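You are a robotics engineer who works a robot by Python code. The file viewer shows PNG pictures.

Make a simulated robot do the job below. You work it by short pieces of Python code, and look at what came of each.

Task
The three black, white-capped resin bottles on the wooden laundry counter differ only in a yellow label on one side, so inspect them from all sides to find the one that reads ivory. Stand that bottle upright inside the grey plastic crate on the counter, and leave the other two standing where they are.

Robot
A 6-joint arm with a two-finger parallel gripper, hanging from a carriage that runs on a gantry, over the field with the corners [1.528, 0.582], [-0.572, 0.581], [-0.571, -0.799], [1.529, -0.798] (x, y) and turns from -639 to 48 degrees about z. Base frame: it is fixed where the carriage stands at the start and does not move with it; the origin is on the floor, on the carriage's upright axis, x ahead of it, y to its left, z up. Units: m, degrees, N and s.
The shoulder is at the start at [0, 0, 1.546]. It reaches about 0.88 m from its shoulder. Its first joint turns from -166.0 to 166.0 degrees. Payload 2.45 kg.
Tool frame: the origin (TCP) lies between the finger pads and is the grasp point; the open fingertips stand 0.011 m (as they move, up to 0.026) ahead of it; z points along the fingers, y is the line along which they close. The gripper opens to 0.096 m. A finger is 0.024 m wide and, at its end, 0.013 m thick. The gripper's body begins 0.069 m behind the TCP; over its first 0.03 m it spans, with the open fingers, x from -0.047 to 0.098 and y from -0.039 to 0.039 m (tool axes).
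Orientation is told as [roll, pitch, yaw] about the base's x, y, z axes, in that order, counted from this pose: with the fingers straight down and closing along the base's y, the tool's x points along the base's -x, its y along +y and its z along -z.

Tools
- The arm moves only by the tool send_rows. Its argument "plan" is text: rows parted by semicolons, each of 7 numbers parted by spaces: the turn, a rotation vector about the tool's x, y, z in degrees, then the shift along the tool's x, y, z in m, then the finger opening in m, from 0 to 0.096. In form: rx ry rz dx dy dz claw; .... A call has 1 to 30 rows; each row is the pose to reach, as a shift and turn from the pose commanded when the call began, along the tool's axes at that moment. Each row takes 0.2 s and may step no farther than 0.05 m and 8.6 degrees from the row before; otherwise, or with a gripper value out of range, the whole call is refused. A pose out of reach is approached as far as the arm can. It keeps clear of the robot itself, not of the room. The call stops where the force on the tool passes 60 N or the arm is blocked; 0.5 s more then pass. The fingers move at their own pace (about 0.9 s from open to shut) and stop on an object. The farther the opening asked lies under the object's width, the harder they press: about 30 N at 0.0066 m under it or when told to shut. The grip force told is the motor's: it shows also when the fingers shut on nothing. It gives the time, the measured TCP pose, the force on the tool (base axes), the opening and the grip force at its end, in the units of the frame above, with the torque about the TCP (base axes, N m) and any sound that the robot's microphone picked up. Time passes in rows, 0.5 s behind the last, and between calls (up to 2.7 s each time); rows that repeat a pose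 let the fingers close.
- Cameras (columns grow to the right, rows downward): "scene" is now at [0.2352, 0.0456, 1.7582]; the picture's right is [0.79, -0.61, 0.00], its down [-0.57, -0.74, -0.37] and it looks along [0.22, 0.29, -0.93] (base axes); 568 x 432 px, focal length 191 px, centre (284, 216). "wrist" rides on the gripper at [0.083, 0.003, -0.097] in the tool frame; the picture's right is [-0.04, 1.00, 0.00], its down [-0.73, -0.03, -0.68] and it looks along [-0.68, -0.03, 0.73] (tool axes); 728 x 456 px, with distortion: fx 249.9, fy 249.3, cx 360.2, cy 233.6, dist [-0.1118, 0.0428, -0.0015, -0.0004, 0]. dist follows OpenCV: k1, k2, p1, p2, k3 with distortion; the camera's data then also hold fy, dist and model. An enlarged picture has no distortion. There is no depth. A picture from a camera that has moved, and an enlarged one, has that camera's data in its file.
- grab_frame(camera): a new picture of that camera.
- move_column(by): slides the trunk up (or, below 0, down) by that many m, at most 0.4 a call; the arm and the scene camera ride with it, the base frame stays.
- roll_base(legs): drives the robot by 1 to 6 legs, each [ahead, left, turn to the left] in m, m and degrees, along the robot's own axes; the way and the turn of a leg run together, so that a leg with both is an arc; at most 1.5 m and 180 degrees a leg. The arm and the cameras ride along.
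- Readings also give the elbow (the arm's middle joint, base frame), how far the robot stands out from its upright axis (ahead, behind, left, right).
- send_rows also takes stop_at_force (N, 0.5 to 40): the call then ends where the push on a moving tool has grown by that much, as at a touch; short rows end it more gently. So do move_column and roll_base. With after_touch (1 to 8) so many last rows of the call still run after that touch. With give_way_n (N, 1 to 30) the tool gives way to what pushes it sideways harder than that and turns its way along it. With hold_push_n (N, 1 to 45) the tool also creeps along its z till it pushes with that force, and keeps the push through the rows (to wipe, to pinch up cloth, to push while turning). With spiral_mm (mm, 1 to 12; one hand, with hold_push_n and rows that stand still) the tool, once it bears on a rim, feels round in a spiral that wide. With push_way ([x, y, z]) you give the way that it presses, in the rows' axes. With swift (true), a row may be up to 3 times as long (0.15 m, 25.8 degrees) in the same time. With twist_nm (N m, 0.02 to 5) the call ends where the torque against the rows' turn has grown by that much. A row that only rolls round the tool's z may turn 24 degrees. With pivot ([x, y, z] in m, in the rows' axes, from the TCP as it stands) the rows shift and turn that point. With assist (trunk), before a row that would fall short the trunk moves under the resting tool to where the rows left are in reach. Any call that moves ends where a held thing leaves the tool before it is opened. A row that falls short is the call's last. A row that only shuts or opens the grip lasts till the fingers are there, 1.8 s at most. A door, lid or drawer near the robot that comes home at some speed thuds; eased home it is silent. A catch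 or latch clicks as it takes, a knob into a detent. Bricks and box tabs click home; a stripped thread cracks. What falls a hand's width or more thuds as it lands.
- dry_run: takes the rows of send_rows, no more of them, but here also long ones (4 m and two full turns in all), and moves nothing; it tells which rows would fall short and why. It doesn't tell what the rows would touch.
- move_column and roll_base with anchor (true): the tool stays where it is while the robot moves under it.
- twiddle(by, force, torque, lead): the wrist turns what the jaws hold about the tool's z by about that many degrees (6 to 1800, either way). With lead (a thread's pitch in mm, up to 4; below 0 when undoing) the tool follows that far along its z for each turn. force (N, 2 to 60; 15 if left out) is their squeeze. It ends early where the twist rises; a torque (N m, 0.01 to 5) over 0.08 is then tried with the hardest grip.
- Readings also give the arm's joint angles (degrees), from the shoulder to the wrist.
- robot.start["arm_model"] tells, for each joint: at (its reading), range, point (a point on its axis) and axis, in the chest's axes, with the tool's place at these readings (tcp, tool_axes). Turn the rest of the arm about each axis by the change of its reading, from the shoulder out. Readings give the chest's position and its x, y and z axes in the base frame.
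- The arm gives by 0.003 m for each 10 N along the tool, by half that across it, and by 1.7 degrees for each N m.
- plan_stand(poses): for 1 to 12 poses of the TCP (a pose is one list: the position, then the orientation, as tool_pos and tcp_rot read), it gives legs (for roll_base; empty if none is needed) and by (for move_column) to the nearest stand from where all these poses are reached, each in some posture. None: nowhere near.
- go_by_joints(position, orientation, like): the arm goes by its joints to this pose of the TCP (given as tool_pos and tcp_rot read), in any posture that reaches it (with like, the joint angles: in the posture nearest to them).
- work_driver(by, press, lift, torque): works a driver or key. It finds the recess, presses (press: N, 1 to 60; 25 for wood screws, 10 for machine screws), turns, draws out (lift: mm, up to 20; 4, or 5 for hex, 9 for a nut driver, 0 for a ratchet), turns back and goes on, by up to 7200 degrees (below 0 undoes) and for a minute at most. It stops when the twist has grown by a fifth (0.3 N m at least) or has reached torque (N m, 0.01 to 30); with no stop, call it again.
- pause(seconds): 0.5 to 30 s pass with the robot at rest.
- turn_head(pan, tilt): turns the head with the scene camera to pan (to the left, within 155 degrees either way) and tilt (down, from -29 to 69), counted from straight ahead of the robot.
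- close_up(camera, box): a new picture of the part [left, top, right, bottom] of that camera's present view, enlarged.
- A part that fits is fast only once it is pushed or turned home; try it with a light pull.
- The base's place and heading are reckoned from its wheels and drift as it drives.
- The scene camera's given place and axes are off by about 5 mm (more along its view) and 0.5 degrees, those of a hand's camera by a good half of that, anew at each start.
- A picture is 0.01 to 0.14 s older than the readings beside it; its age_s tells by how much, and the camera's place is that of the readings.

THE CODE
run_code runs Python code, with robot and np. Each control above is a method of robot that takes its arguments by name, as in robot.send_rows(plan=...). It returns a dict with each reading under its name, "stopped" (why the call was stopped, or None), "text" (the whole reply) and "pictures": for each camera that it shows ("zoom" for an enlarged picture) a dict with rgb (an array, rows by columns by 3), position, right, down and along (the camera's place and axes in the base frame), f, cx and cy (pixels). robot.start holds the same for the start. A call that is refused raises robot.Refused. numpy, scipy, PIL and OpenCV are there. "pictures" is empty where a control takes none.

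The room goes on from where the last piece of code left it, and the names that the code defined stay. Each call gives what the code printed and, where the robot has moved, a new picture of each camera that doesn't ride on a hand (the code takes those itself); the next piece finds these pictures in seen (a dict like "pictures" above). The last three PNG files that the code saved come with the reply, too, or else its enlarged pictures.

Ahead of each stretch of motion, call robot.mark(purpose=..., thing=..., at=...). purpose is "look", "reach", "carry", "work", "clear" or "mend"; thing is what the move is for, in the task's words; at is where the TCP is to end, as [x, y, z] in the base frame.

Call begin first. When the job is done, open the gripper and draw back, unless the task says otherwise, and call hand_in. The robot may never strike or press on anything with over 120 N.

Request:
begin()

```text
The code runs in /workdir/runs/start0.
t: 0.0
tool_pos: [0.5169, 0.1137, 1.122]
tcp_rot: [0.0, 0.0, 0.1]
contact_force: [-0.9, -1.1, 0.4]
moment: [0.02, 0.02, 0.04]
opening: 0.0958
finger_force: 0.1
joint angles: [-12.3, 34.4, 0.0, 75.5, 0.0, -109.9, 12.3]
elbow: [0.226, 0.0492, 1.2727]
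trunk travel left (down, up): [-0.5, 0.102]
robot x, y, heading: [-0.0004, -0.0001, -0.1]
stands out: [0.563, 0.094, 0.182, 0.094]
chest position: [-0.0003, -0.0007, 1.5463]
chest axes: [[1.0, 0.0, 0.0], [0.0, 1.0, 0.0], [0.0, 0.0, 1.0]]
head pan, tilt: [52.3, 68.5]
at 0 s; pictures: scene
```

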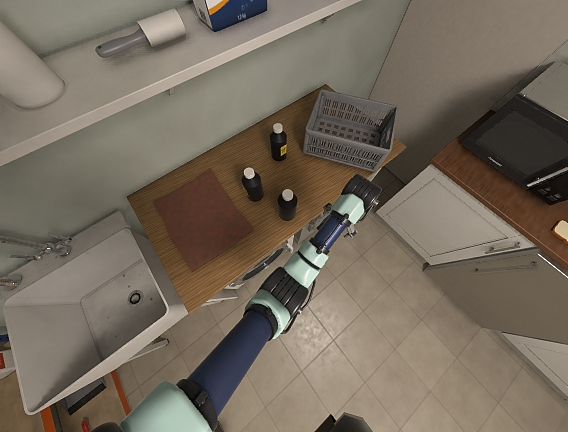

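```python
from PIL import Image
print({k:v for k,v in robot.start.items() if k not in('pictures','text')})
p=robot.start['pictures']['scene']
print({k:v for k,v in p.items() if k!='rgb'})
z=robot.close_up(camera='scene',box=[225,110,325,230])
print(z['text'])
Image.fromarray(z['pictures']['zoom']['rgb']).save('a.png')
z2=robot.close_up(camera='scene',box=[290,75,420,195])
Image.fromarray(z2['pictures']['zoom']['rgb']).save('b.png')
w=robot.grab_frame(camera='wrist')
print({k:v for k,v in w['pictures']['wrist'].items() if k!='rgb'})
Image.fromarray(w['pictures']['wrist']['rgb']).save('c.png')
```

```text
{'stopped': None, 't': 0.0, 'tool_pos': [0.5169, 0.1137, 1.122], 'tcp_rot': [0.0, 0.0, 0.1], 'contact_force': [-0.9, -1.1, 0.4], 'moment': [0.02, 0.02, 0.04], 'opening': 0.0958, 'finger_force': 0.1, 'joint angles': [-12.3, 34.4, 0.0, 75.5, 0.0, -109.9, 12.3], 'elbow': [0.226, 0.0492, 1.2727], 'trunk travel left (down, up)': [-0.5, 0.102], 'robot x, y, heading': [-0.0004, -0.0001, -0.1], 'stands out': [0.563, 0.094, 0.182, 0.094], 'chest position': [-0.0003, -0.0007, 1.5463], 'chest axes': [[1.0, 0.0, 0.0], [0.0, 1.0, 0.0], [0.0, 0.0, 1.0]], 'head pan, tilt': [52.3, 68.5], 'arm_model': {'at': [-12.33, 34.36, 0.0, 75.52, 0.0, -109.88, 12.33], 'range': [[-164.0, 164.0], [-66.0, 124.0], [0.0, 0.0], [2.0, 147.0], [-164.0, 164.0], [-115.0, 55.0], [-172.0, 172.0]], 'point': [[0.0, 0.0, 0.1009], [0.0, 0.0, 0.0], [0.0586, 0.0128, -0.0876], [0.2246, 0.0491, -0.2716], [0.3261, 0.0713, -0.2728], [0.516, 0.1128, -0.2025], [0.516, 0.1128, -0.2725]], 'axis': [[0.0, 0.0, -1.0], [0.2136, -0.9769, 0.0], [0.0, 0.0, 0.0], [0.2136, -0.9769, 0.0], [0.9187, 0.2009, 0.3401], [0.2136, -0.9769, 0.0], [0.0, -0.0001, -1.0]], 'slides': [False, False, False, False, False, False, False], 'tcp': [0.516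, 0.1128, -0.4241], 'tool_axes': [[-1.0, 0.0, 0.0], [0.0, 1.0, -0.0001], [0.0, -0.0001, -1.0]]}}
{'position': array([0.2352, 0.0456, 1.7582]), 'right': array([ 0.7914, -0.6113,  0.    ]), 'down': array([-0.5687, -0.7363, -0.3667]), 'along': array([ 0.2242,  0.2902, -0.9303]), 'f': 191.4, 'cx': 284.0, 'cy': 216.0, 'age_s': 0.036}
3.60 times; it has an f, cx and cy of its own
{'position': array([0.4334, 0.116 , 1.2186]), 'right': array([4.100e-02, 9.992e-01, 9.000e-04]), 'down': array([ 0.7341, -0.0309,  0.6784]), 'along': array([ 0.6778, -0.0271, -0.7348]), 'f': 249.9, 'cx': 360.2, 'cy': 233.6, 'fy': 249.3, 'dist': array([-0.1118,  0.0428, -0.0015, -0.0004,  0.    ]), 'model': 'radial', 'age_s': 0.044}
at 0 s; pictures: a.png, b.png, c.png
```

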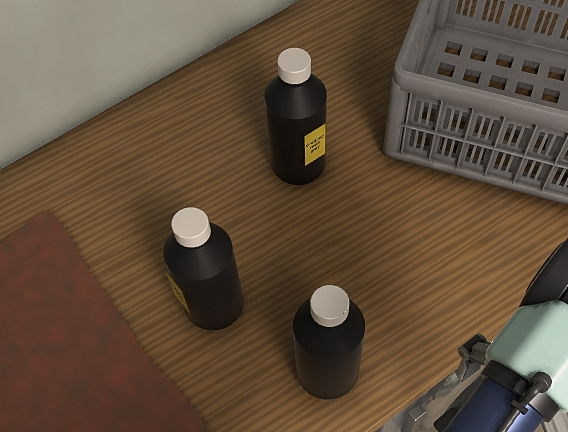

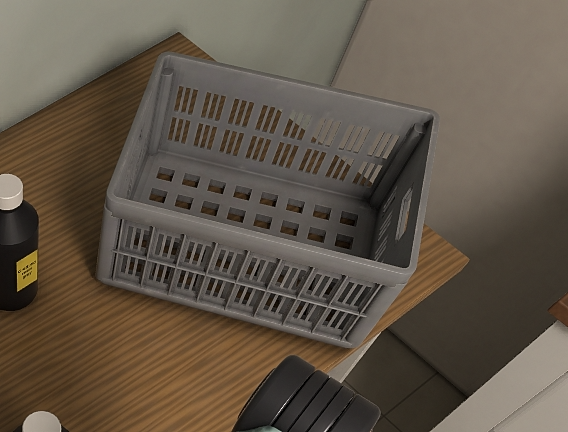

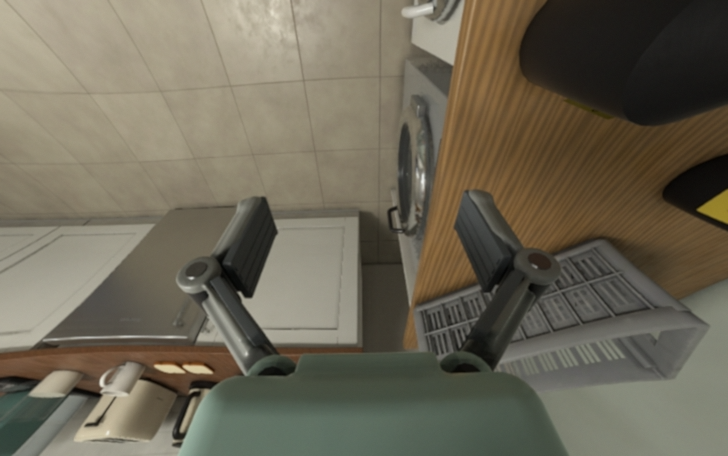

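```python
def zoom(cam,box,fn=None,up=1):
    z=robot.close_up(camera=cam,box=box)['pictures']['zoom']
    if fn:
        im=Image.fromarray(z['rgb'])
        if up!=1: im=im.resize((int(im.width*up),int(im.height*up)),Image.LANCZOS)
        im.save(fn)
    return z
zA=zoom('scene',[260,120,302,165],'a.png',2)
zB=zoom('scene',[232,163,274,208],'b.png',2)
zC=zoom('scene',[267,183,309,228],'c.png',2)
for z in (zA,zB,zC): print({k:v for k,v in z.items() if k!='rgb'},z['rgb'].shape)
```

```text
{'position': array([0.2352, 0.0456, 1.7582]), 'right': array([ 0.7914, -0.6113,  0.    ]), 'down': array([-0.5687, -0.7363, -0.3667]), 'along': array([ 0.2242,  0.2902, -0.9303]), 'f': 1837.1, 'cx': 312.8, 'cy': 921.6, 'age_s': 0.036} (432, 568, 3)
{'position': array([0.2352, 0.0456, 1.7582]), 'right': array([ 0.7914, -0.6113,  0.    ]), 'down': array([-0.5687, -0.7363, -0.3667]), 'along': array([ 0.2242,  0.2902, -0.9303]), 'f': 1837.1, 'cx': 581.6, 'cy': 508.8, 'age_s': 0.036} (432, 568, 3)
{'position': array([0.2352, 0.0456, 1.7582]), 'right': array([ 0.7914, -0.6113,  0.    ]), 'down': array([-0.5687, -0.7363, -0.3667]), 'along': array([ 0.2242,  0.2902, -0.9303]), 'f': 1837.1, 'cx': 245.6, 'cy': 316.8, 'age_s': 0.036} (432, 568, 3)
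at 0 s; pictures: a.png, b.png, c.png
```

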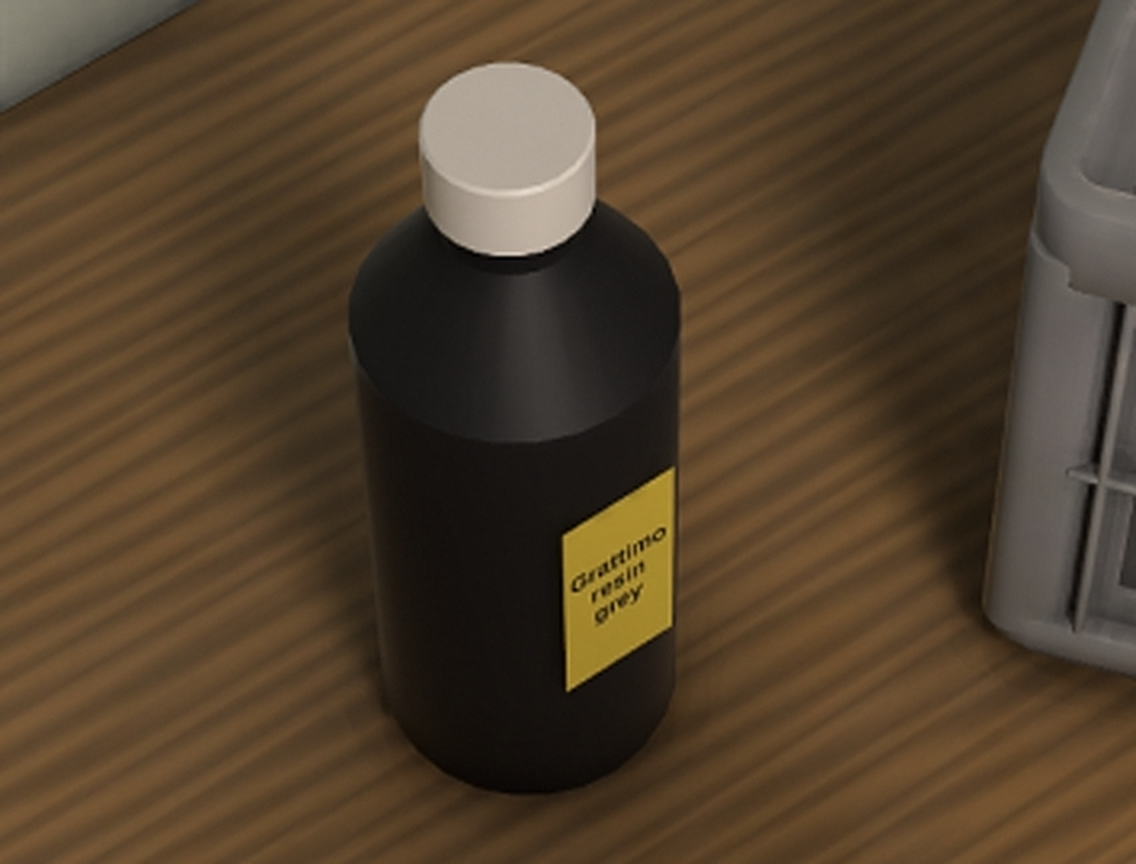

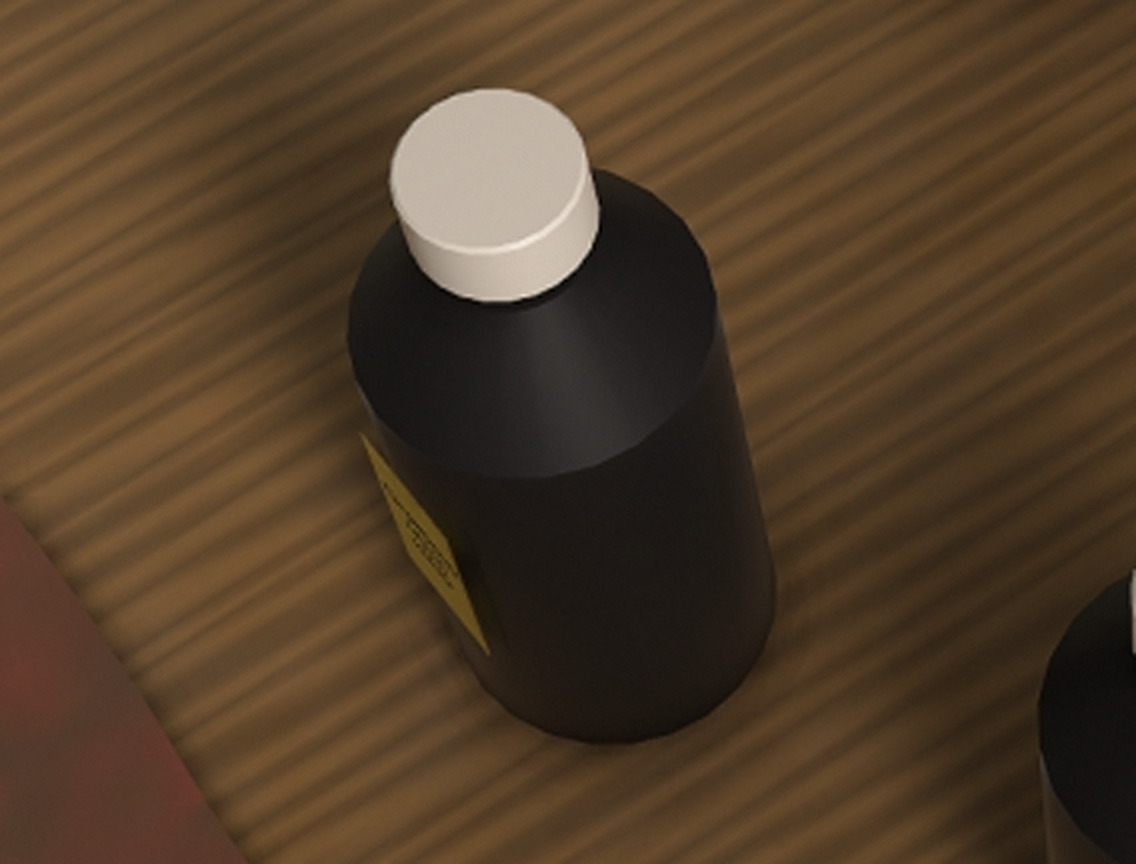

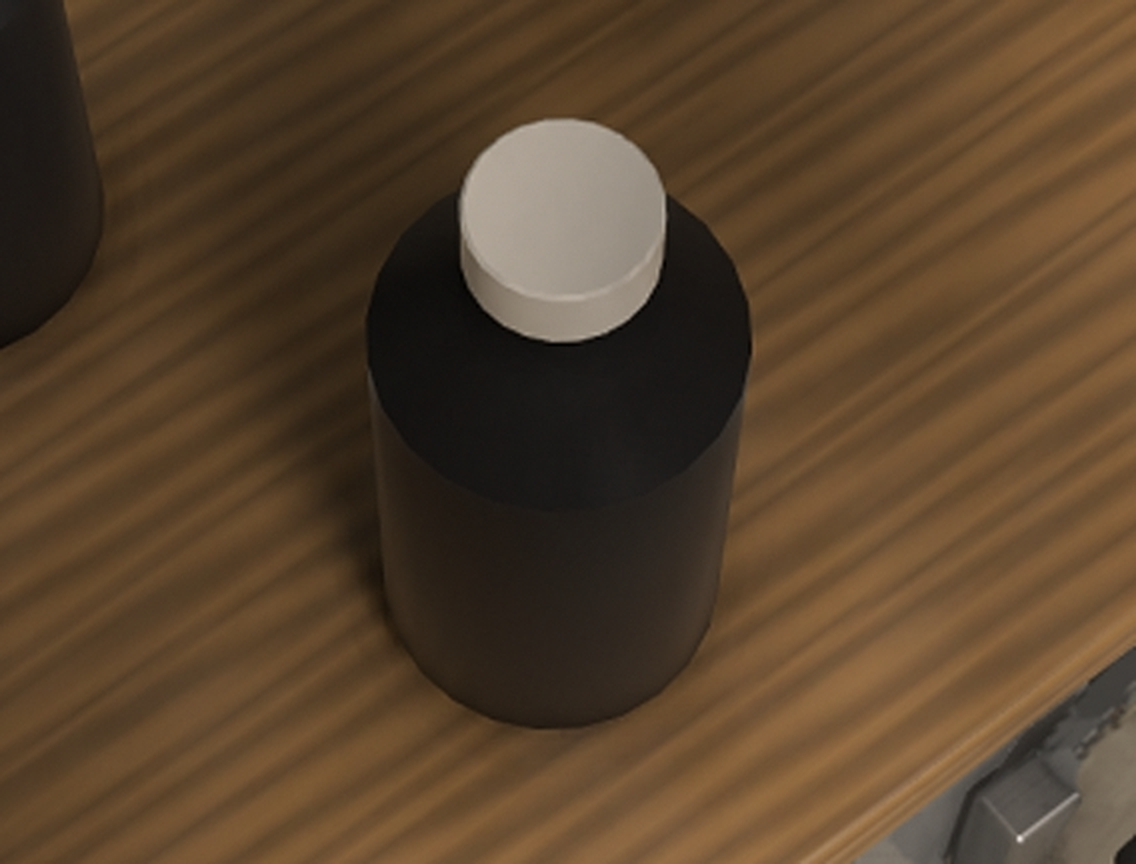

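```python
import cv2
zs=[zoom('scene',[238,178,258,198]) for i in range(6)]
print({k:v for k,v in zs[0].items() if k!='rgb'})
m=np.mean([z['rgb'].astype(float) for z in zs],0)
# label corners in zB (2x)
c=np.array([[360,432],[449,541],[489,657],[402,540]])/2
c2=(c-[zB['cx'],zB['cy']])/zB['f']*zs[0]['f']+[zs[0]['cx'],zs[0]['cy']]
H=cv2.getPerspectiveTransform(c2.astype(np.float32),np.float32([[50,50],[450,50],[450,550],[50,550]]))
o=cv2.warpPerspective(m.astype(np.float32),H,(500,600),flags=cv2.INTER_CUBIC)
Image.fromarray(np.clip(o*2,0,255).astype(np.uint8)).save('a.png')
Image.fromarray(np.clip(m*1.6,0,255).astype(np.uint8)).resize((1136,864),Image.LANCZOS).save('b.png')
zw=zoom('wrist',[400,0,728,400],'c.png',1.5)
print({k:v for k,v in zw.items() if k!='rgb'},zw['rgb'].shape)
```

```text
{'position': array([0.2352, 0.0456, 1.7582]), 'right': array([ 0.7914, -0.6113,  0.    ]), 'down': array([-0.5687, -0.7363, -0.3667]), 'along': array([ 0.2242,  0.2902, -0.9303]), 'f': 3061.9, 'cx': 860.0, 'cy': 664.0, 'age_s': 0.036}
{'position': array([0.4334, 0.116 , 1.2186]), 'right': array([4.100e-02, 9.992e-01, 9.000e-04]), 'down': array([ 0.7341, -0.0309,  0.6784]), 'along': array([ 0.6778, -0.0271, -0.7348]), 'f': 262.5, 'cx': 287.6, 'cy': 263.1, 'age_s': 0.044} (453, 728, 3)
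at 0 s; pictures: a.png, b.png, c.png
```

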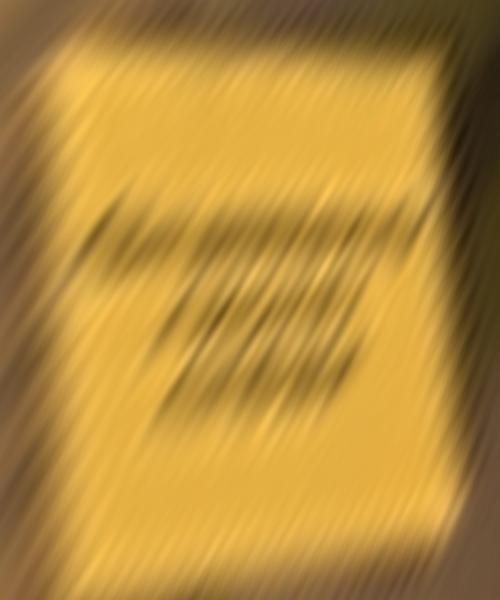

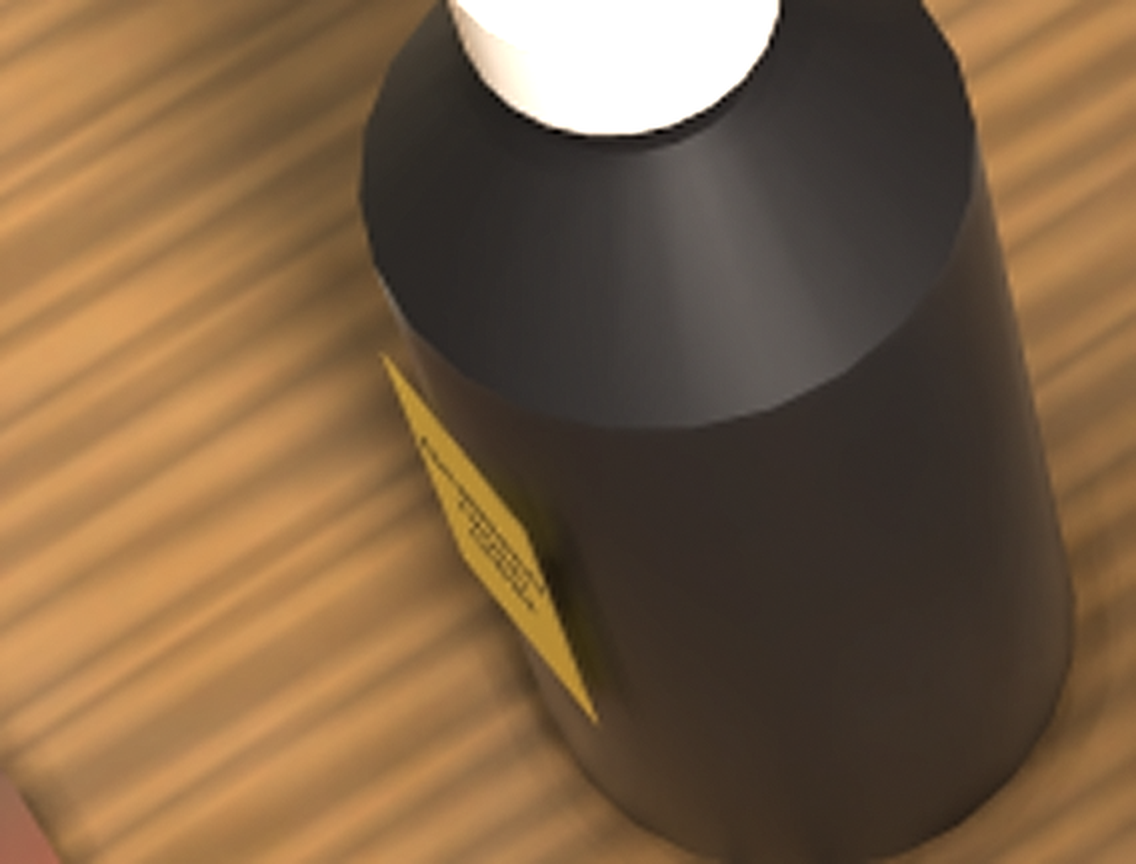

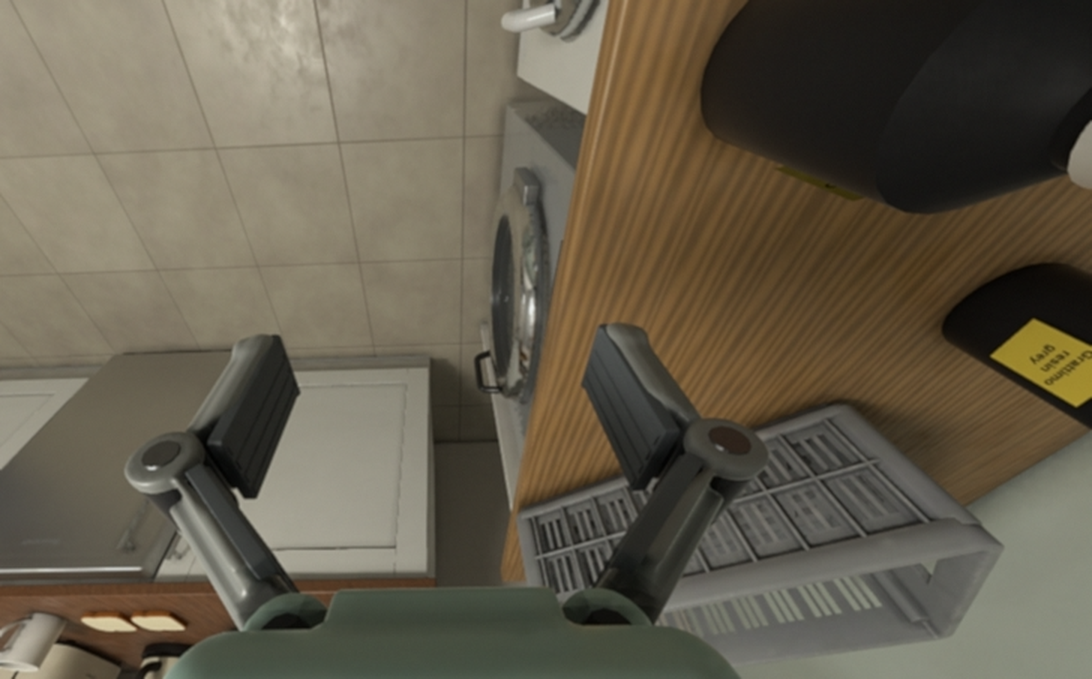

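```python
def ray(p,u,v,s=1):
    u=(u+.5)/s-.5;v=(v+.5)/s-.5
    if 'dist' in p:
        K=np.array([[p['f'],0,p['cx']],[0,p['fy'],p['cy']],[0,0,1]])
        a,b=cv2.undistortPoints(np.array([[[u,v]]],float),K,np.array(p['dist']))[0,0]
    else: a=(u-p['cx'])/p['f'];b=(v-p['cy'])/p['f']
    d=np.array(p['along'])+a*np.array(p['right'])+b*np.array(p['down'])
    return np.array(p['position']),d/np.linalg.norm(d)
def tri(*rs):
    A=sum(np.eye(3)-np.outer(d,d) for o,d in rs);b=sum((np.eye(3)-np.outer(d,d))@o for o,d in rs)
    x=np.linalg.solve(A,b)
    return x.round(4),[round(float(np.linalg.norm(np.cross(x-o,d))),4) for o,d in rs]
def onz(r,z):
    o,d=r;return (o+d*(z-o[2])/d[2]).round(4)
def proj(p,X):
    X=np.atleast_2d(X)-p['position'];a=X@p['right'];b=X@p['down'];c=X@p['along']
    return np.stack([a/c*p['f']+p['cx'],b/c*p['f']+p['cy']],-1)
print(tri(ray(zA,567,691,2),ray(zw,1035,319,1.5)))
print(tri(ray(zA,671,626,2),ray(zw,991,356,1.5)))
print(tri(ray(zA,674,467,2),ray(zw,1078,406,1.5)))
zc=z2['pictures']['zoom']
print(tri(ray(zc,100,280),ray(zw,843,404,1.5)))
print(tri(ray(zc,108,203),ray(zw,1000,545,1.5)))
print(tri(ray(zc,350,347),ray(zw,520,512,1.5)))
print(tri(ray(zc,468,260),ray(zw,503,580,1.5)))
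```

```text
(array([0.6132, 0.5635, 0.9629]), [0.0022, 0.0022])
(array([0.6489, 0.5645, 0.9616]), [0.0021, 0.0021])
(array([0.6494, 0.5655, 1.0199]), [0.0024, 0.0024])
(array([0.7393, 0.5303, 0.9256]), [0.0044, 0.0044])
(array([0.7344, 0.5281, 1.0793]), [0.002, 0.002])
(array([0.9706, 0.2259, 0.9025]), [0.0016, 0.0016])
(array([1.2526, 0.226 , 0.888 ]), [0.0009, 0.0009])
at 0 s; pictures: none, as the robot has not moved
```

```python
from scipy.optimize import least_squares
obs={'A':(zA,dict(cap=[(419,135),(507,62),(596,128),(507,192)],sh=[(349,315),(510,442),(681,305),(400,405),(620,410)],bot=[(530,795),(420,755),(640,748)])),
'B':(zB,dict(cap=[(391,180),(495,88),(587,165),(490,250)],sh=[(347,330),(510,478),(717,300),(400,440),(620,450),(680,218)],bot=[(610,744),(520,718),(740,680)])),
'C':(zC,dict(cap=[(460,210),(562,118),(666,210),(560,298)],sh=[(366,335),(556,511),(752,340),(440,475),(680,470)],bot=[(550,729),(440,685),(665,680)]))}
for zt in (0.89,0.90,0.91):
    def res(x):
        H,hs,rc,rb=x[6:];r=[]
        for i,k in enumerate('ABC'):
            p,o=obs[k]
            for nm,z,rr in(('cap',zt+H,rc),('sh',zt+hs,rb),('bot',zt+.002,rb)):
                for u,v in o[nm]:
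                    oo,d=ray(p,u,v,2);X=oo+d*(z-oo[2])/d[2]
                    r.append(np.linalg.norm(X[:2]-x[2*i:2*i+2])-rr)
        return r
    s=least_squares(res,[.63,.6,.4,.5,.45,.33,.2,.14,.018,.037])
    print(zt,s.x.round(4),np.std(s.fun))
for z in (1.06,1.07,1.08):
    print(z,[onz(ray(zc,*q),z) for q in [(104,203),(160,51),(440,112),(415,277)]])
print([onz(ray(zc,*q),.9) for q in [(97,281),(352,349),(468,260),(179,32)]])
ps=robot.start['pictures']['scene']
print([onz(ray(ps,*q),.9) for q in [(127,196),(188,311),(406,146),(327,84)]])
# label B corners in plane
for q in [(360,432),(449,541),(489,657),(402,540)]:
    print(onz(ray(zB,*q,2),1.015),onz(ray(zB,*q,2),.957))
for q in [(776,168),(860,199)]:
    print(onz(ray(zw,*q,1.5),1.015),onz(ray(zw,*q,1.5),.957))
print(onz(ray(zw,701,100,1.5),.9),onz(ray(zw,943,328,1.5),.9))
```

```text
0.89 [0.6447 0.6222 0.4016 0.4992 0.4657 0.3201 0.1989 0.1405 0.0209 0.0423] 0.0004632438426005799
0.9 [0.64   0.6155 0.3997 0.494  0.4631 0.317  0.1967 0.1389 0.0207 0.0418] 0.00045789584164725216
0.91 [0.6352 0.6089 0.3978 0.4887 0.4604 0.3138 0.1944 0.1373 0.0204 0.0413] 0.0004525478406935746
1.06 [array([0.7465, 0.5443, 1.06  ]), array([0.9995, 0.7176, 1.06  ]), array([1.2282, 0.383 , 1.06  ]), array([0.9776, 0.213 , 1.06  ])]
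1.07 [array([0.7391, 0.5372, 1.07  ]), array([0.9885, 0.708 , 1.07  ]), array([1.214 , 0.3782, 1.07  ]), array([0.967 , 0.2106, 1.07  ])]
1.08 [array([0.7318, 0.53  , 1.08  ]), array([0.9776, 0.6983, 1.08  ]), array([1.1998, 0.3733, 1.08  ]), array([0.9563, 0.2082, 1.08  ])]
[array([0.7546, 0.5454, 0.9   ]), array([0.9727, 0.2207, 0.9   ]), array([1.2386, 0.2227, 0.9   ]), array([1.2362, 0.8883, 0.9   ])]
[array([-0.1165,  0.8813,  0.9   ]), array([-0.1159,  0.2241,  0.9   ]), array([1.2448, 0.2287, 0.9   ]), array([1.2414, 0.8826, 0.9   ])]
[0.3561 0.5071 1.015 ] [0.3655 0.5431 0.957 ]
[0.3565 0.4706 1.015 ] [0.366  0.5037 0.957 ]
[0.3472 0.4402 1.015 ] [0.3559 0.471  0.957 ]
[0.3482 0.4774 1.015 ] [0.357  0.5111 0.957 ]
[0.486  0.2725 1.015 ] [0.501 0.317 0.957]
[0.5013 0.3203 1.015 ] [0.5206 0.3786 0.957 ]
[0.4734 0.2903 0.9   ] [0.661  0.5948 0.9   ]
at 0 s; pictures: none, as the robot has not moved
```

```python
import glob,subprocess
pw=w['pictures']['wrist']
zl=zoom('wrist',[660,165,728,245],'a.png',1)
print({k:v for k,v in zl.items() if k!='rgb'})
zs=[zoom('scene',[238,181,252,199]) for i in range(12)]
m=np.mean([z['rgb'].astype(float) for z in zs],0)
print({k:v for k,v in zs[0].items() if k!='rgb'})
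Image.fromarray(np.clip(m*1.8,0,255).astype(np.uint8)).resize((1136,864),Image.LANCZOS).save('b.png')
zs2=zoom('wrist',[555,85,625,130],'c.png',1)
from PIL import ImageFont
print(ImageFont.load_default(20))
```

```text
{'position': array([0.4334, 0.116 , 1.2186]), 'right': array([4.100e-02, 9.992e-01, 9.000e-04]), 'down': array([ 0.7341, -0.0309,  0.6784]), 'along': array([ 0.6778, -0.0271, -0.7348]), 'f': 1319.7, 'cx': -1485.7, 'cy': 384.9, 'age_s': 0.044}
{'position': array([0.2352, 0.0456, 1.7582]), 'right': array([ 0.7914, -0.6113,  0.    ]), 'down': array([-0.5687, -0.7363, -0.3667]), 'along': array([ 0.2242,  0.2902, -0.9303]), 'f': 3061.9, 'cx': 908.0, 'cy': 632.0, 'age_s': 0.036}
<PIL.ImageFont.FreeTypeFont object at 0x7f7d42040ec0>
at 0 s; pictures: a.png, b.png, c.png
```

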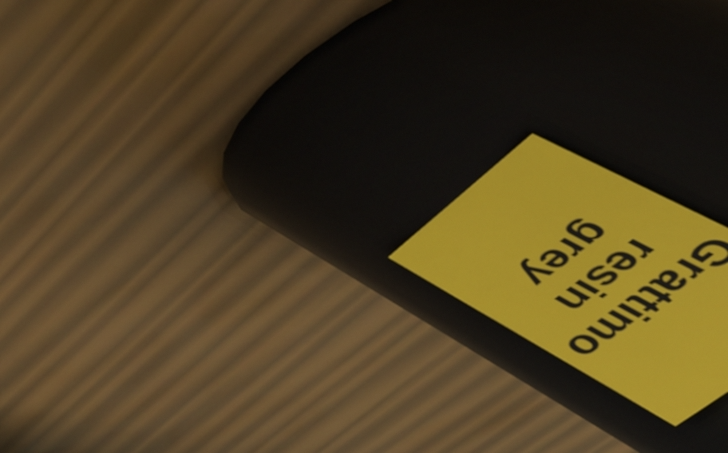

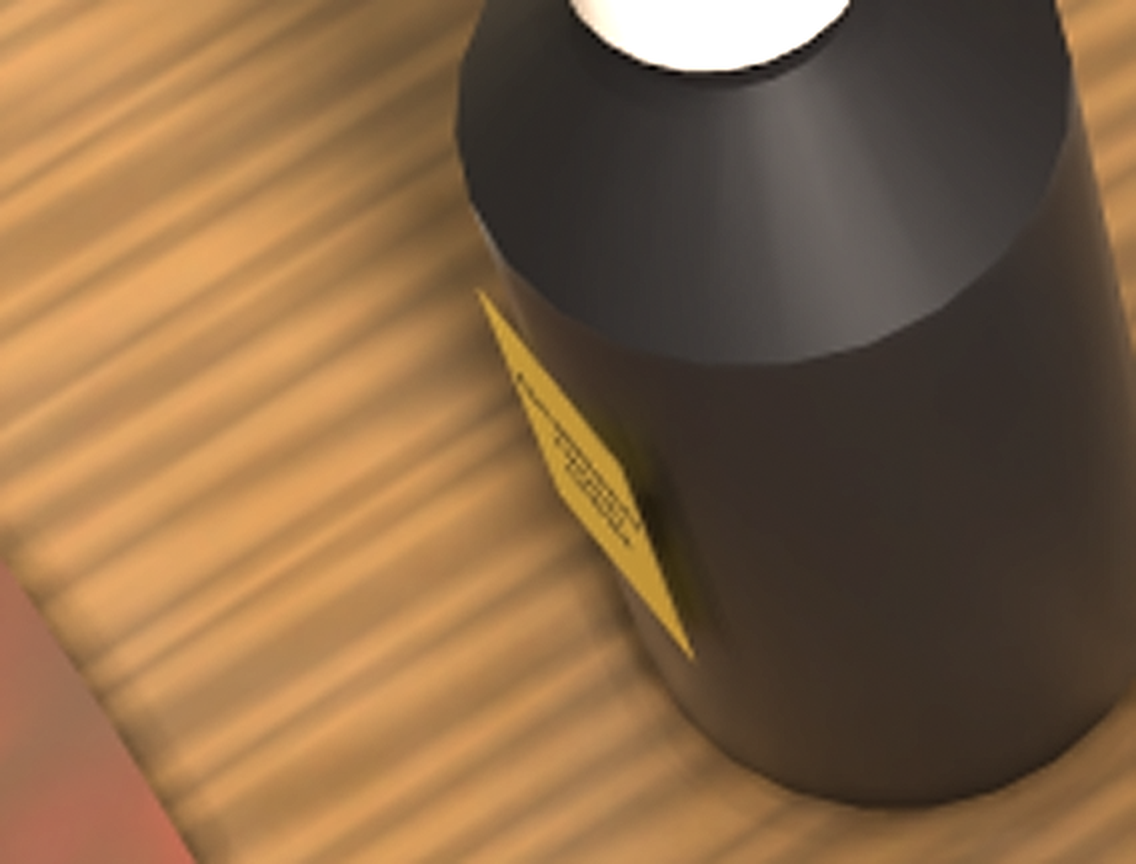

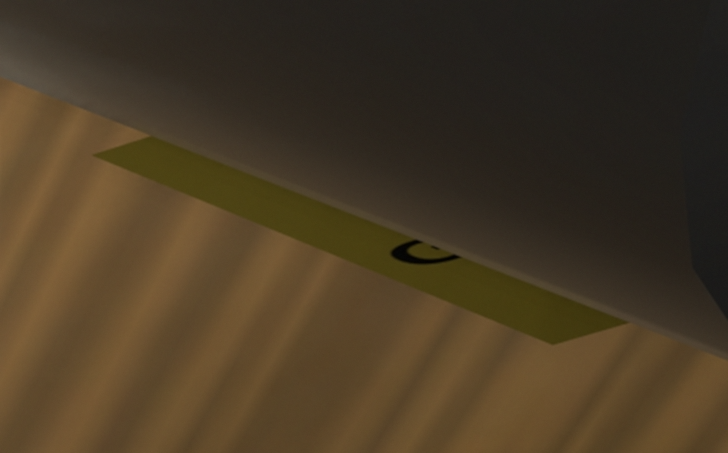

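```python
from PIL import ImageDraw
from scipy.ndimage import gaussian_filter
# rectify A's label
zA6=[zoom('scene',[274,138,294,160]) for i in range(6)]
mA=np.mean([z['rgb'].astype(np.float32) for z in zA6],0);pA=zA6[0]
cA=np.array([[563,534],[674,467],[671,626],[567,691]])/2-.25
cA=(cA-[zA['cx'],zA['cy']])/zA['f']*pA['f']+[pA['cx'],pA['cy']]
W,Hh=360,580
dst=np.float32([[0,0],[W,0],[W,Hh],[0,Hh]])
oA=cv2.warpPerspective(mA,cv2.getPerspectiveTransform(cA.astype(np.float32),dst),(W,Hh),flags=cv2.INTER_CUBIC)
def render(word,fs=84,ys=(230,312,394),sw=2):
    im=Image.new('L',(W,Hh),255);d=ImageDraw.Draw(im);f=ImageFont.load_default(fs)
    for t,y in zip(('Grattimo','resin',word),ys): d.text((W/2,y),t,font=f,fill=0,anchor='ms',stroke_width=sw,stroke_fill=0)
    return np.array(im)
# wrist rectification, 4th corner from 3D parallelogram
n=np.array([0.02,-1,0]);P0=np.array([.63,.5645,.96])
def onp(r,P0,n): o,d=r;return o+d*((P0-o)@n)/(d@n)
Q=[onp(ray(zl,*q),P0,n) for q in [(676,426),(388,257),(533,133)]]
TL=Q[0]+Q[2]-Q[1];print(Q)
cw=np.float32([proj(zl,TL)[0],(676,426),(388,257),(533,133)])
oW=cv2.warpPerspective(zl['rgb'],cv2.getPerspectiveTransform(cw,dst),(W,Hh),flags=cv2.INTER_CUBIC)
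Image.fromarray(np.hstack([np.clip(oA,0,255).astype(np.uint8),oW,np.repeat(render('grey')[...,None],3,2)])).save('a.png')
```

```text
[array([0.64764086, 0.56485282, 1.01987939]), array([0.64739245, 0.56484785, 0.96134835]), array([0.61191128, 0.56413823, 0.9620352 ])]
at 0 s; pictures: a.png
```

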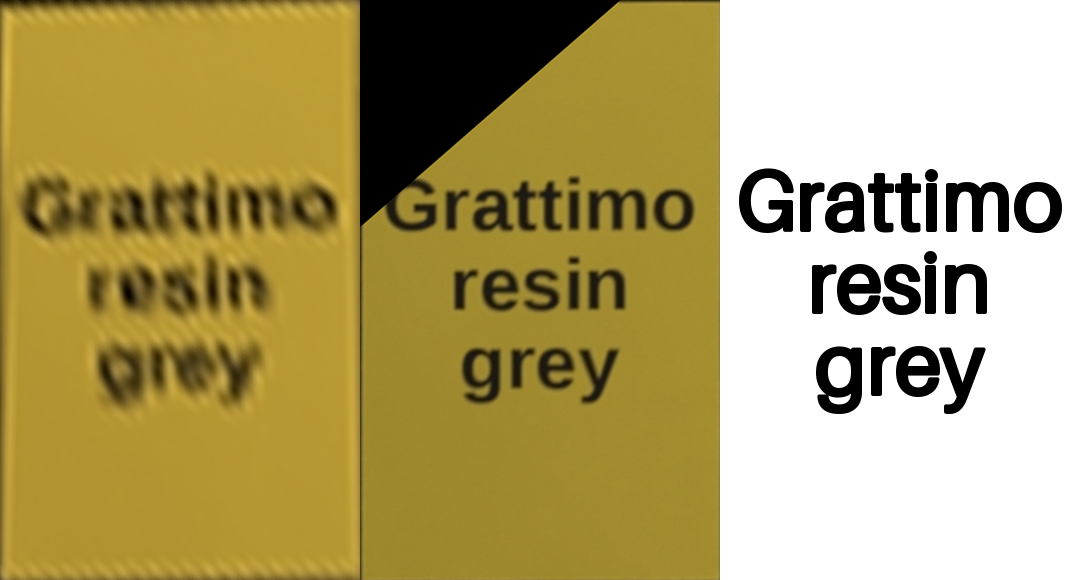

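```python
g=oW[...,0].astype(np.float32);bg=np.median(g[420:560,40:320])
T0=np.clip((bg-g)/(bg-35),0,1);T0[:170]=0;T0[410:]=0;T0[:,:24]=0;T0[:,345:]=0
T0[170:200,:60]=np.flipud(T0[210:240,:60])*1.0; T0[T0<.15]=0
def templ(word):
    T=T0.copy();T[322:]=0
    f=ImageFont.load_default(75)
    adv=dict(zip('abcdefghijklmnopqrstuvwxyz',[556,611,556,611,556,333,611,611,278,278,556,278,889,611,611,611,611,389,556,333,611,556,778,556,556,500]))
    k=.0747;tot=sum(adv[c] for c in word)*k;x=180-tot/2
    im=Image.new('L',(W,Hh),0);d=ImageDraw.Draw(im)
    for c in word:
        d.text((x+adv[c]*k/2,387),c,font=f,fill=255,anchor='ms',stroke_width=2,stroke_fill=255);x+=adv[c]*k
    return np.maximum(T,np.array(im)/255).astype(np.float32)
mB=m[...,0].astype(np.float32)
c0=np.array([[478,286],[621,464],[694,660],[557,488]])/2-.25
x0,y0,x1,y1=230,135,360,340
tar=mB[y0:y1,x0:x1]
def sim(T,c,sg):
    S=4
    Hm=cv2.getPerspectiveTransform(dst,(((c-[x0,y0])+.5)*S-.5).astype(np.float32))
    sz=((x1-x0)*S,(y1-y0)*S)
    Tb=cv2.GaussianBlur(T,(0,0),2.5)
    a=cv2.resize(cv2.warpPerspective(Tb,Hm,sz),None,fx=1/S,fy=1/S,interpolation=cv2.INTER_AREA)
    return gaussian_filter(a,sg)
mask=np.zeros(tar.shape,np.uint8);cv2.fillConvexPoly(mask,np.round(c0-[x0,y0]).astype(np.int32),1);mask=cv2.erode(mask,np.ones((7,7)))>0
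from scipy.optimize import minimize
def cost(x,T,full=False):
    c=c0+np.array([x[0:2],x[2:4],x[4:6],x[0:2]+x[4:6]-x[2:4]])
    a=sim(T,c,abs(x[6]));a2=gaussian_filter(a,2.0)
    A=np.stack([np.ones(mask.sum()),a[mask],a2[mask]],1);co=np.linalg.lstsq(A,tar[mask],rcond=None)[0]
    if full: return co[0]+co[1]*a+co[2]*a2
    return A@co-tar[mask]
out={}
for wd in 'ivory grey white black clear beige amber green blue red cream brown pink olive tan teal ochre ruby iron'.split():
    T=templ(wd);best=None
    for dx in (-1,0,1):
        s=least_squares(lambda x:cost(x-np.r_[[20]*6,0],T),np.r_[20+dx,20,20+dx,20,20+dx,20,1.2],diff_step=.01,max_nfev=15)
        if best is None or s.cost<best.cost:best=s
    out[wd]=(np.std(best.fun),best.x-np.r_[[20]*6,0])
for k,v in sorted(out.items(),key=lambda t:t[1][0]):print(k,round(v[0],2),v[1].round(1))
ks=[k for k,v in sorted(out.items(),key=lambda t:t[1][0])][:2]+['ivory']
Image.fromarray(np.clip(np.hstack([tar]+[cost(out[k][1],templ(k),True) for k in ks])*2,0,255).astype(np.uint8)).resize((130*4*3,205*3),Image.LANCZOS).save('a.png')
```

```text
clear 4.05 [-0.6  0.7 -0.3  1.   1.7  3.9  1.2]
olive 4.22 [0.2 1.7 0.3 1.6 0.6 2.6 1.2]
iron 4.33 [-1.2  0.1  0.5  1.8  2.1  4.4  1.3]
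ruby 4.47 [-1.1  0.5  0.   1.4  2.1  4.   1.2]
blue 4.51 [-0.8  0.8  0.4  2.   1.5  3.3  1.2]
ivory 4.6 [ 1.1  3.2  0.2  1.7 -0.5  0.8  1.2]
pink 4.86 [-0.2  1.1  1.2  2.9  0.8  2.9  1.2]
black 5.02 [ 0.4  1.9 -1.5 -0.4  0.6  2.4  1.1]
grey 5.03 [-2.2 -0.7 -0.6  1.2  3.5  5.2  1.1]
teal 5.09 [-2.2 -1.  -0.6  0.6  3.5  5.8  1.2]
ochre 5.21 [-0.2  1.  -2.1 -1.3  1.5  4.  -1.1]
tan 5.25 [-5.  -4.5 -2.6 -2.   7.  10.4  1.3]
white 5.26 [-0.1  1.  -0.5  0.6  1.1  3.6 -1.1]
red 5.32 [-2.4 -1.4 -0.9  0.1  3.8  6.6  1.2]
green 5.34 [-1.2 -0.1 -2.3 -0.9  2.9  5.3  1.1]
beige 5.49 [-0.2  1.6 -1.6 -0.2  1.6  3.   1.1]
cream 5.59 [ 2.4  4.4  1.3  3.3 -2.5 -1.4  1.1]
amber 5.86 [ 1.5  3.4 -0.1  1.4 -1.1  0.4  1.1]
brown 5.97 [ 3.1  5.1  1.8  4.2 -3.3 -2.3  1.1]
at 0 s; pictures: a.png
```

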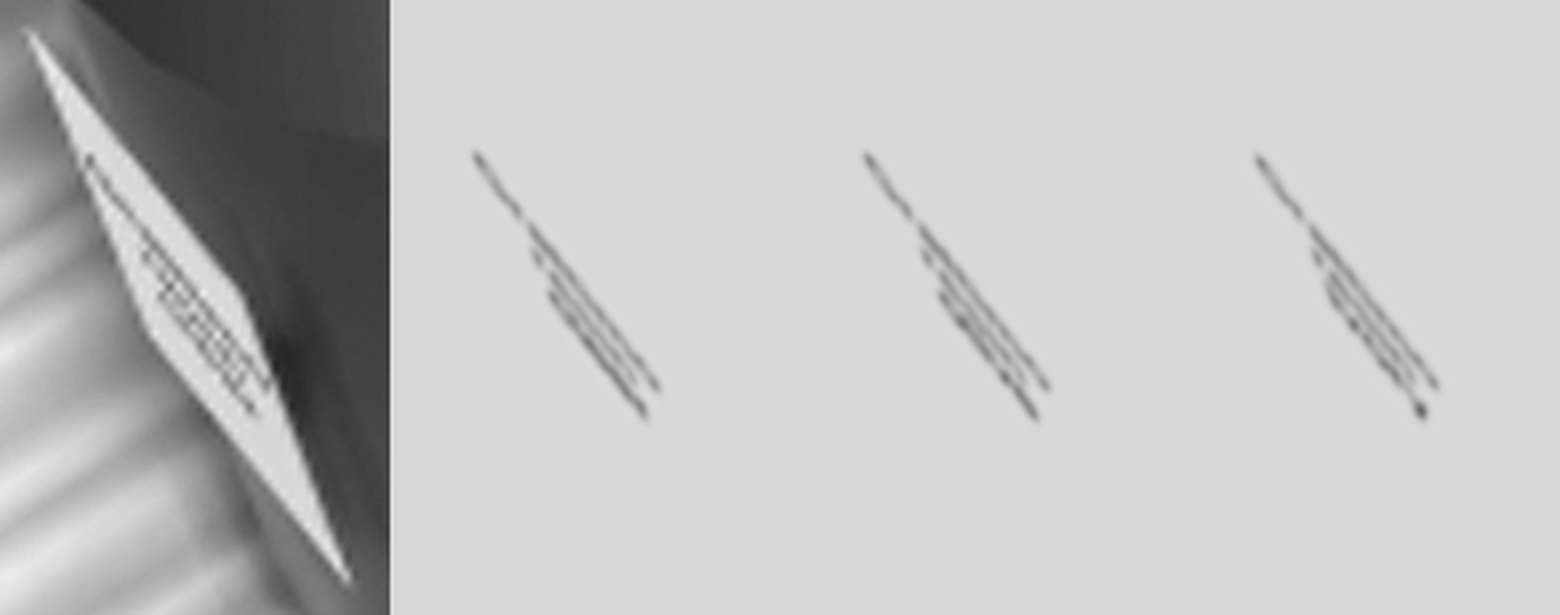

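```python
rng=np.random.default_rng(0)
zz=[]
for i in range(40):
    h=int(rng.integers(62,84));wd_=int(h*568/432)
    l=245-wd_//2+int(rng.integers(-10,10));t=190-h//2+int(rng.integers(-10,10))
    zz.append(zoom('scene',[l,t,l+wd_,t+h]))
print([(z['f'],z['cx'],z['cy']) for z in zz[:5]])
ref=zs[0]
acc=[]
for z in zz:
    k=z['f']/ref['f']
    M=np.float32([[k,0,z['cx']-ref['cx']*k+(k-1)*.5],[0,k,z['cy']-ref['cy']*k+(k-1)*.5]])
    acc.append(cv2.warpAffine(z['rgb'][...,0].astype(np.float32),M,(568,432),flags=cv2.INTER_LANCZOS4|cv2.WARP_INVERSE_MAP))
ma=np.mean(acc,0)
Image.fromarray(np.clip(np.hstack([a[y0:y1,x0:x1] for a in (acc[0],acc[1],acc[2],ma)])*2,0,255).astype(np.uint8)).resize((130*4*3,205*3),Image.LANCZOS).save('a.png')
```

```text
[(1033.4, 481.1, 356.4), (1233.9, 561.3, 444.9), (1312.2, 620.0, 438.9), (1046.5, 483.6, 311.7), (1132.5, 500.0, 313.6)]
at 0 s; pictures: a.png
```

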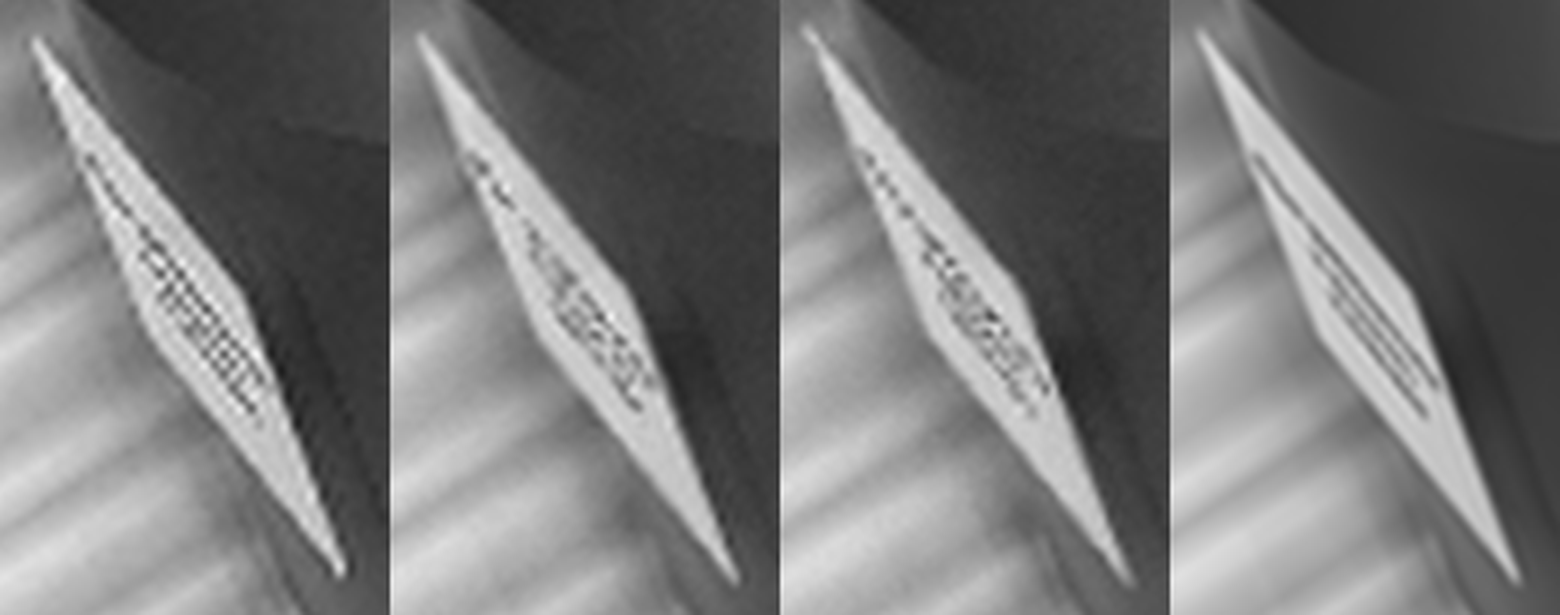

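```python
tar=ma[y0:y1,x0:x1]
out={}
for wd in 'ivory grey white black clear beige amber green blue red cream brown pink olive tan teal ochre ruby iron'.split():
    T=templ(wd);best=None
    for dx in (-1,0,1):
        s=least_squares(lambda x:cost(x-np.r_[[20]*6,0],T),np.r_[20+dx,21,20+dx,21,20+dx,22,1.2],diff_step=.01,max_nfev=20)
        if best is None or s.cost<best.cost:best=s
    out[wd]=(np.std(best.fun),best.x-np.r_[[20]*6,0])
for k,v in sorted(out.items(),key=lambda t:t[1][0])[:9]:print(k,round(v[0],2),v[1].round(1))
ks=[k for k,v in sorted(out.items(),key=lambda t:t[1][0])][:2]+['ivory']
x=out[ks[0]][1];c=c0+np.array([x[0:2],x[2:4],x[4:6],x[0:2]+x[4:6]-x[2:4]])
Hm=cv2.getPerspectiveTransform((c-[x0,y0]).astype(np.float32),dst)
Image.fromarray(np.clip((np.hstack([cv2.warpPerspective(a.astype(np.float32),Hm,(W,Hh),flags=cv2.INTER_LANCZOS4) for a in [tar]+[cost(out[k][1],templ(k),True) for k in ks]])-50)*4,0,255).astype(np.uint8)).save('a.png')
```

```text
clear 3.31 [-1.4 -0.4 -1.5 -0.8  2.7  5.4  1.2]
olive 3.45 [-0.4  0.7 -1.  -0.3  1.2  3.7  1.2]
iron 3.78 [-2.3 -1.6 -1.1 -0.5  3.7  6.9  1.3]
blue 3.9 [-2.1 -1.3 -1.6 -1.   3.6  6.4  1.2]
ruby 4.16 [-1.5 -0.3 -0.8  0.   2.4  4.7  1.2]
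ivory 4.27 [ 0.3  1.9 -1.1 -0.2  0.2  2.1  1.2]
pink 4.29 [-1.  -0.  -0.1  0.9  1.9  4.7  1.2]
teal 4.35 [-4.3 -4.  -3.  -2.8  6.5 10.2  1.2]
black 4.4 [-0.7  0.3 -3.2 -2.8  2.   4.7  1.2]
at 0 s; pictures: a.png
```

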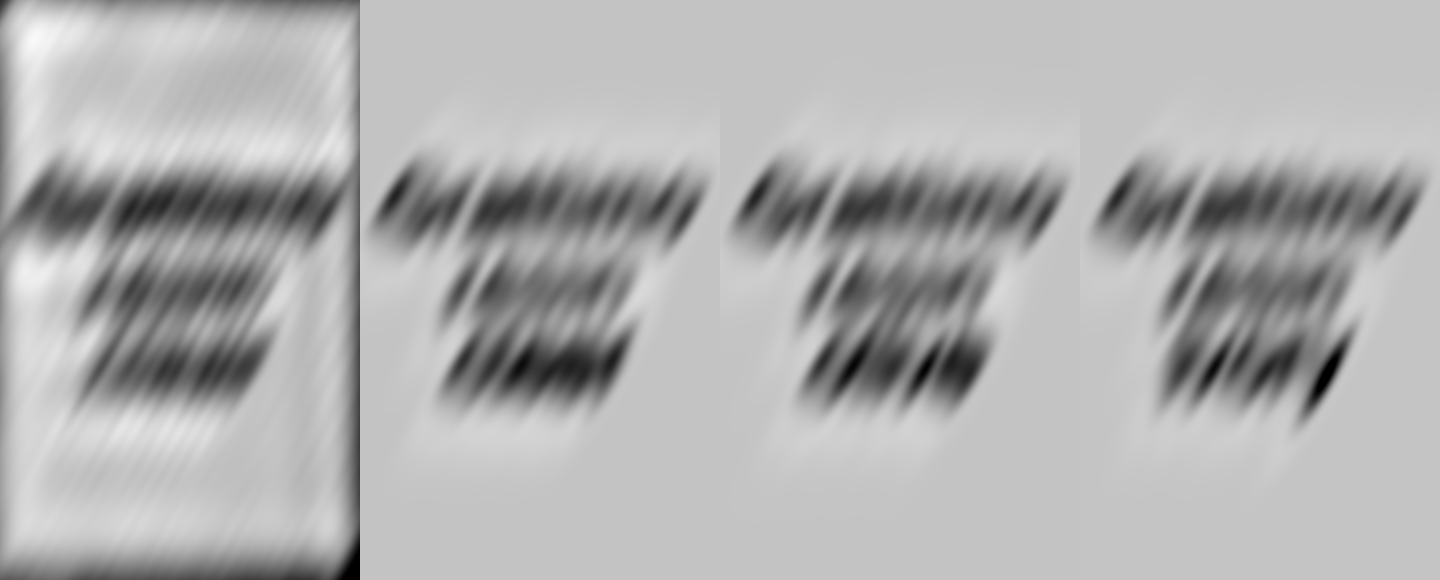

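```python
from scipy.spatial.transform import Rotation as Rot
a=onz(ray(zs2,553,344),1.02);b=onz(ray(zs2,628,322),1.02);a2=onz(ray(zs2,94,155),.962);b2=onz(ray(zs2,150,136),.962)
print(a,a2,np.degrees(np.arctan2(*(b-a)[1::-1]))-90,np.degrees(np.arctan2(*(b2-a2)[1::-1]))-90)
R0=np.diag([-1.,1,-1])
def Rof(rpy): return Rot.from_euler('xyz',rpy,degrees=True).as_matrix()@R0
def rows(cur,poses):
    p0,Rc=np.array(cur[0]),Rof(cur[1]);o=[]
    for p,rpy,cl in poses:
        rv=Rot.from_matrix(Rc.T@Rof(rpy)).as_rotvec(degrees=True);d=Rc.T@(np.array(p)-p0)
        o.append(' '.join('%.3f'%v for v in rv)+' '+' '.join('%.5f'%v for v in d)+' %.4f'%cl)
    return '; '.join(o)
def ease(n,a=.25):
    t=(np.arange(n)+.5)/n;v=np.minimum(1,np.minimum(t,1-t)/a+.15);return np.cumsum(v)/v.sum()
def bez(P,s):
    P=[np.array(p,float) for p in P]
    while len(P)>1:P=[a*(1-s)+b*s for a,b in zip(P[:-1],P[1:])]
    return P[0]
cur=([0.5169,0.1137,1.122],[0,0,0.1])
look=[.522,.300,1.165]
poses=[(bez([cur[0],[.545,.20,1.17],look],s),[0,0,0.1-122.1*s],.096-.016*s) for s in ease(18,.2)]
plan=rows(cur,poses)
print(robot.dry_run(plan=plan)['text'])
```

```text
[0.5007 0.3128 1.02  ] [0.5004 0.3127 0.962 ] 17.020525611520597 18.06047193619841
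every row is in reach
at 0 s; pictures: scene
```

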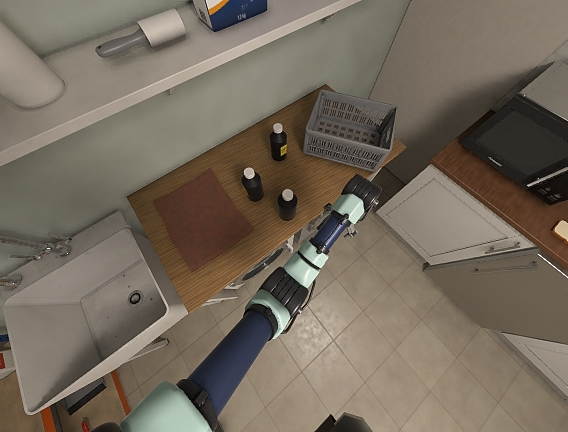

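```python
poses=[(bez([cur[0],[.545,.20,1.17],look],s),[0,0,0.1-128.1*s],.096-.016*s) for s in ease(19,.2)]
plan=rows(cur,poses)
d=robot.dry_run(plan=plan)['text'];print(d)
assert 'every row' in d
robot.mark(purpose='reach',thing='resin bottle nearest the counter edge, reading its label on the way in',at=look)
r=robot.send_rows(plan=plan);print(r['text'])
cur=(poses[-1][0],poses[-1][1])
w1=robot.grab_frame(camera='wrist')['pictures']['wrist']
Image.fromarray(w1['rgb']).save('a.png')
u,v=proj(w1,[.495,.33,.99])[0];print(u,v)
zL=zoom('wrist',[int(u-60),int(v-38),int(u+60),int(v+38)],'b.png',1.5)
```

```text
every row is in reach
t: 4.5
tool_pos: [0.5224, 0.2993, 1.1656]
tcp_rot: [0.0, -0.1, -128.1]
contact_force: [-0.3, 0.5, 0.6]
moment: [-0.01, 0.03, -0.01]
opening: 0.0801
finger_force: 0.0
joint angles: [-29.9, 51.1, 0.0, 52.4, -0.1, -103.6, 157.9]
elbow: [0.2583, 0.1483, 1.352]
joints allow a turn about the tool's z of: [10.0, -330.0]
trunk travel left (down, up): [-0.5, 0.102]
robot x, y, heading: [-0.0004, -0.0001, -0.1]
stands out: [0.601, 0.097, 0.389, 0.094]
chest position: [-0.0003, -0.0007, 1.5463]
chest axes: [[1.0, 0.0, 0.0], [0.0, 1.0, 0.0], [0.0, 0.0, 1.0]]
head pan, tilt: [52.3, 68.5]
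319.5714452796475 106.63022643000578
at 4 s; pictures: scene, a.png, b.png
```

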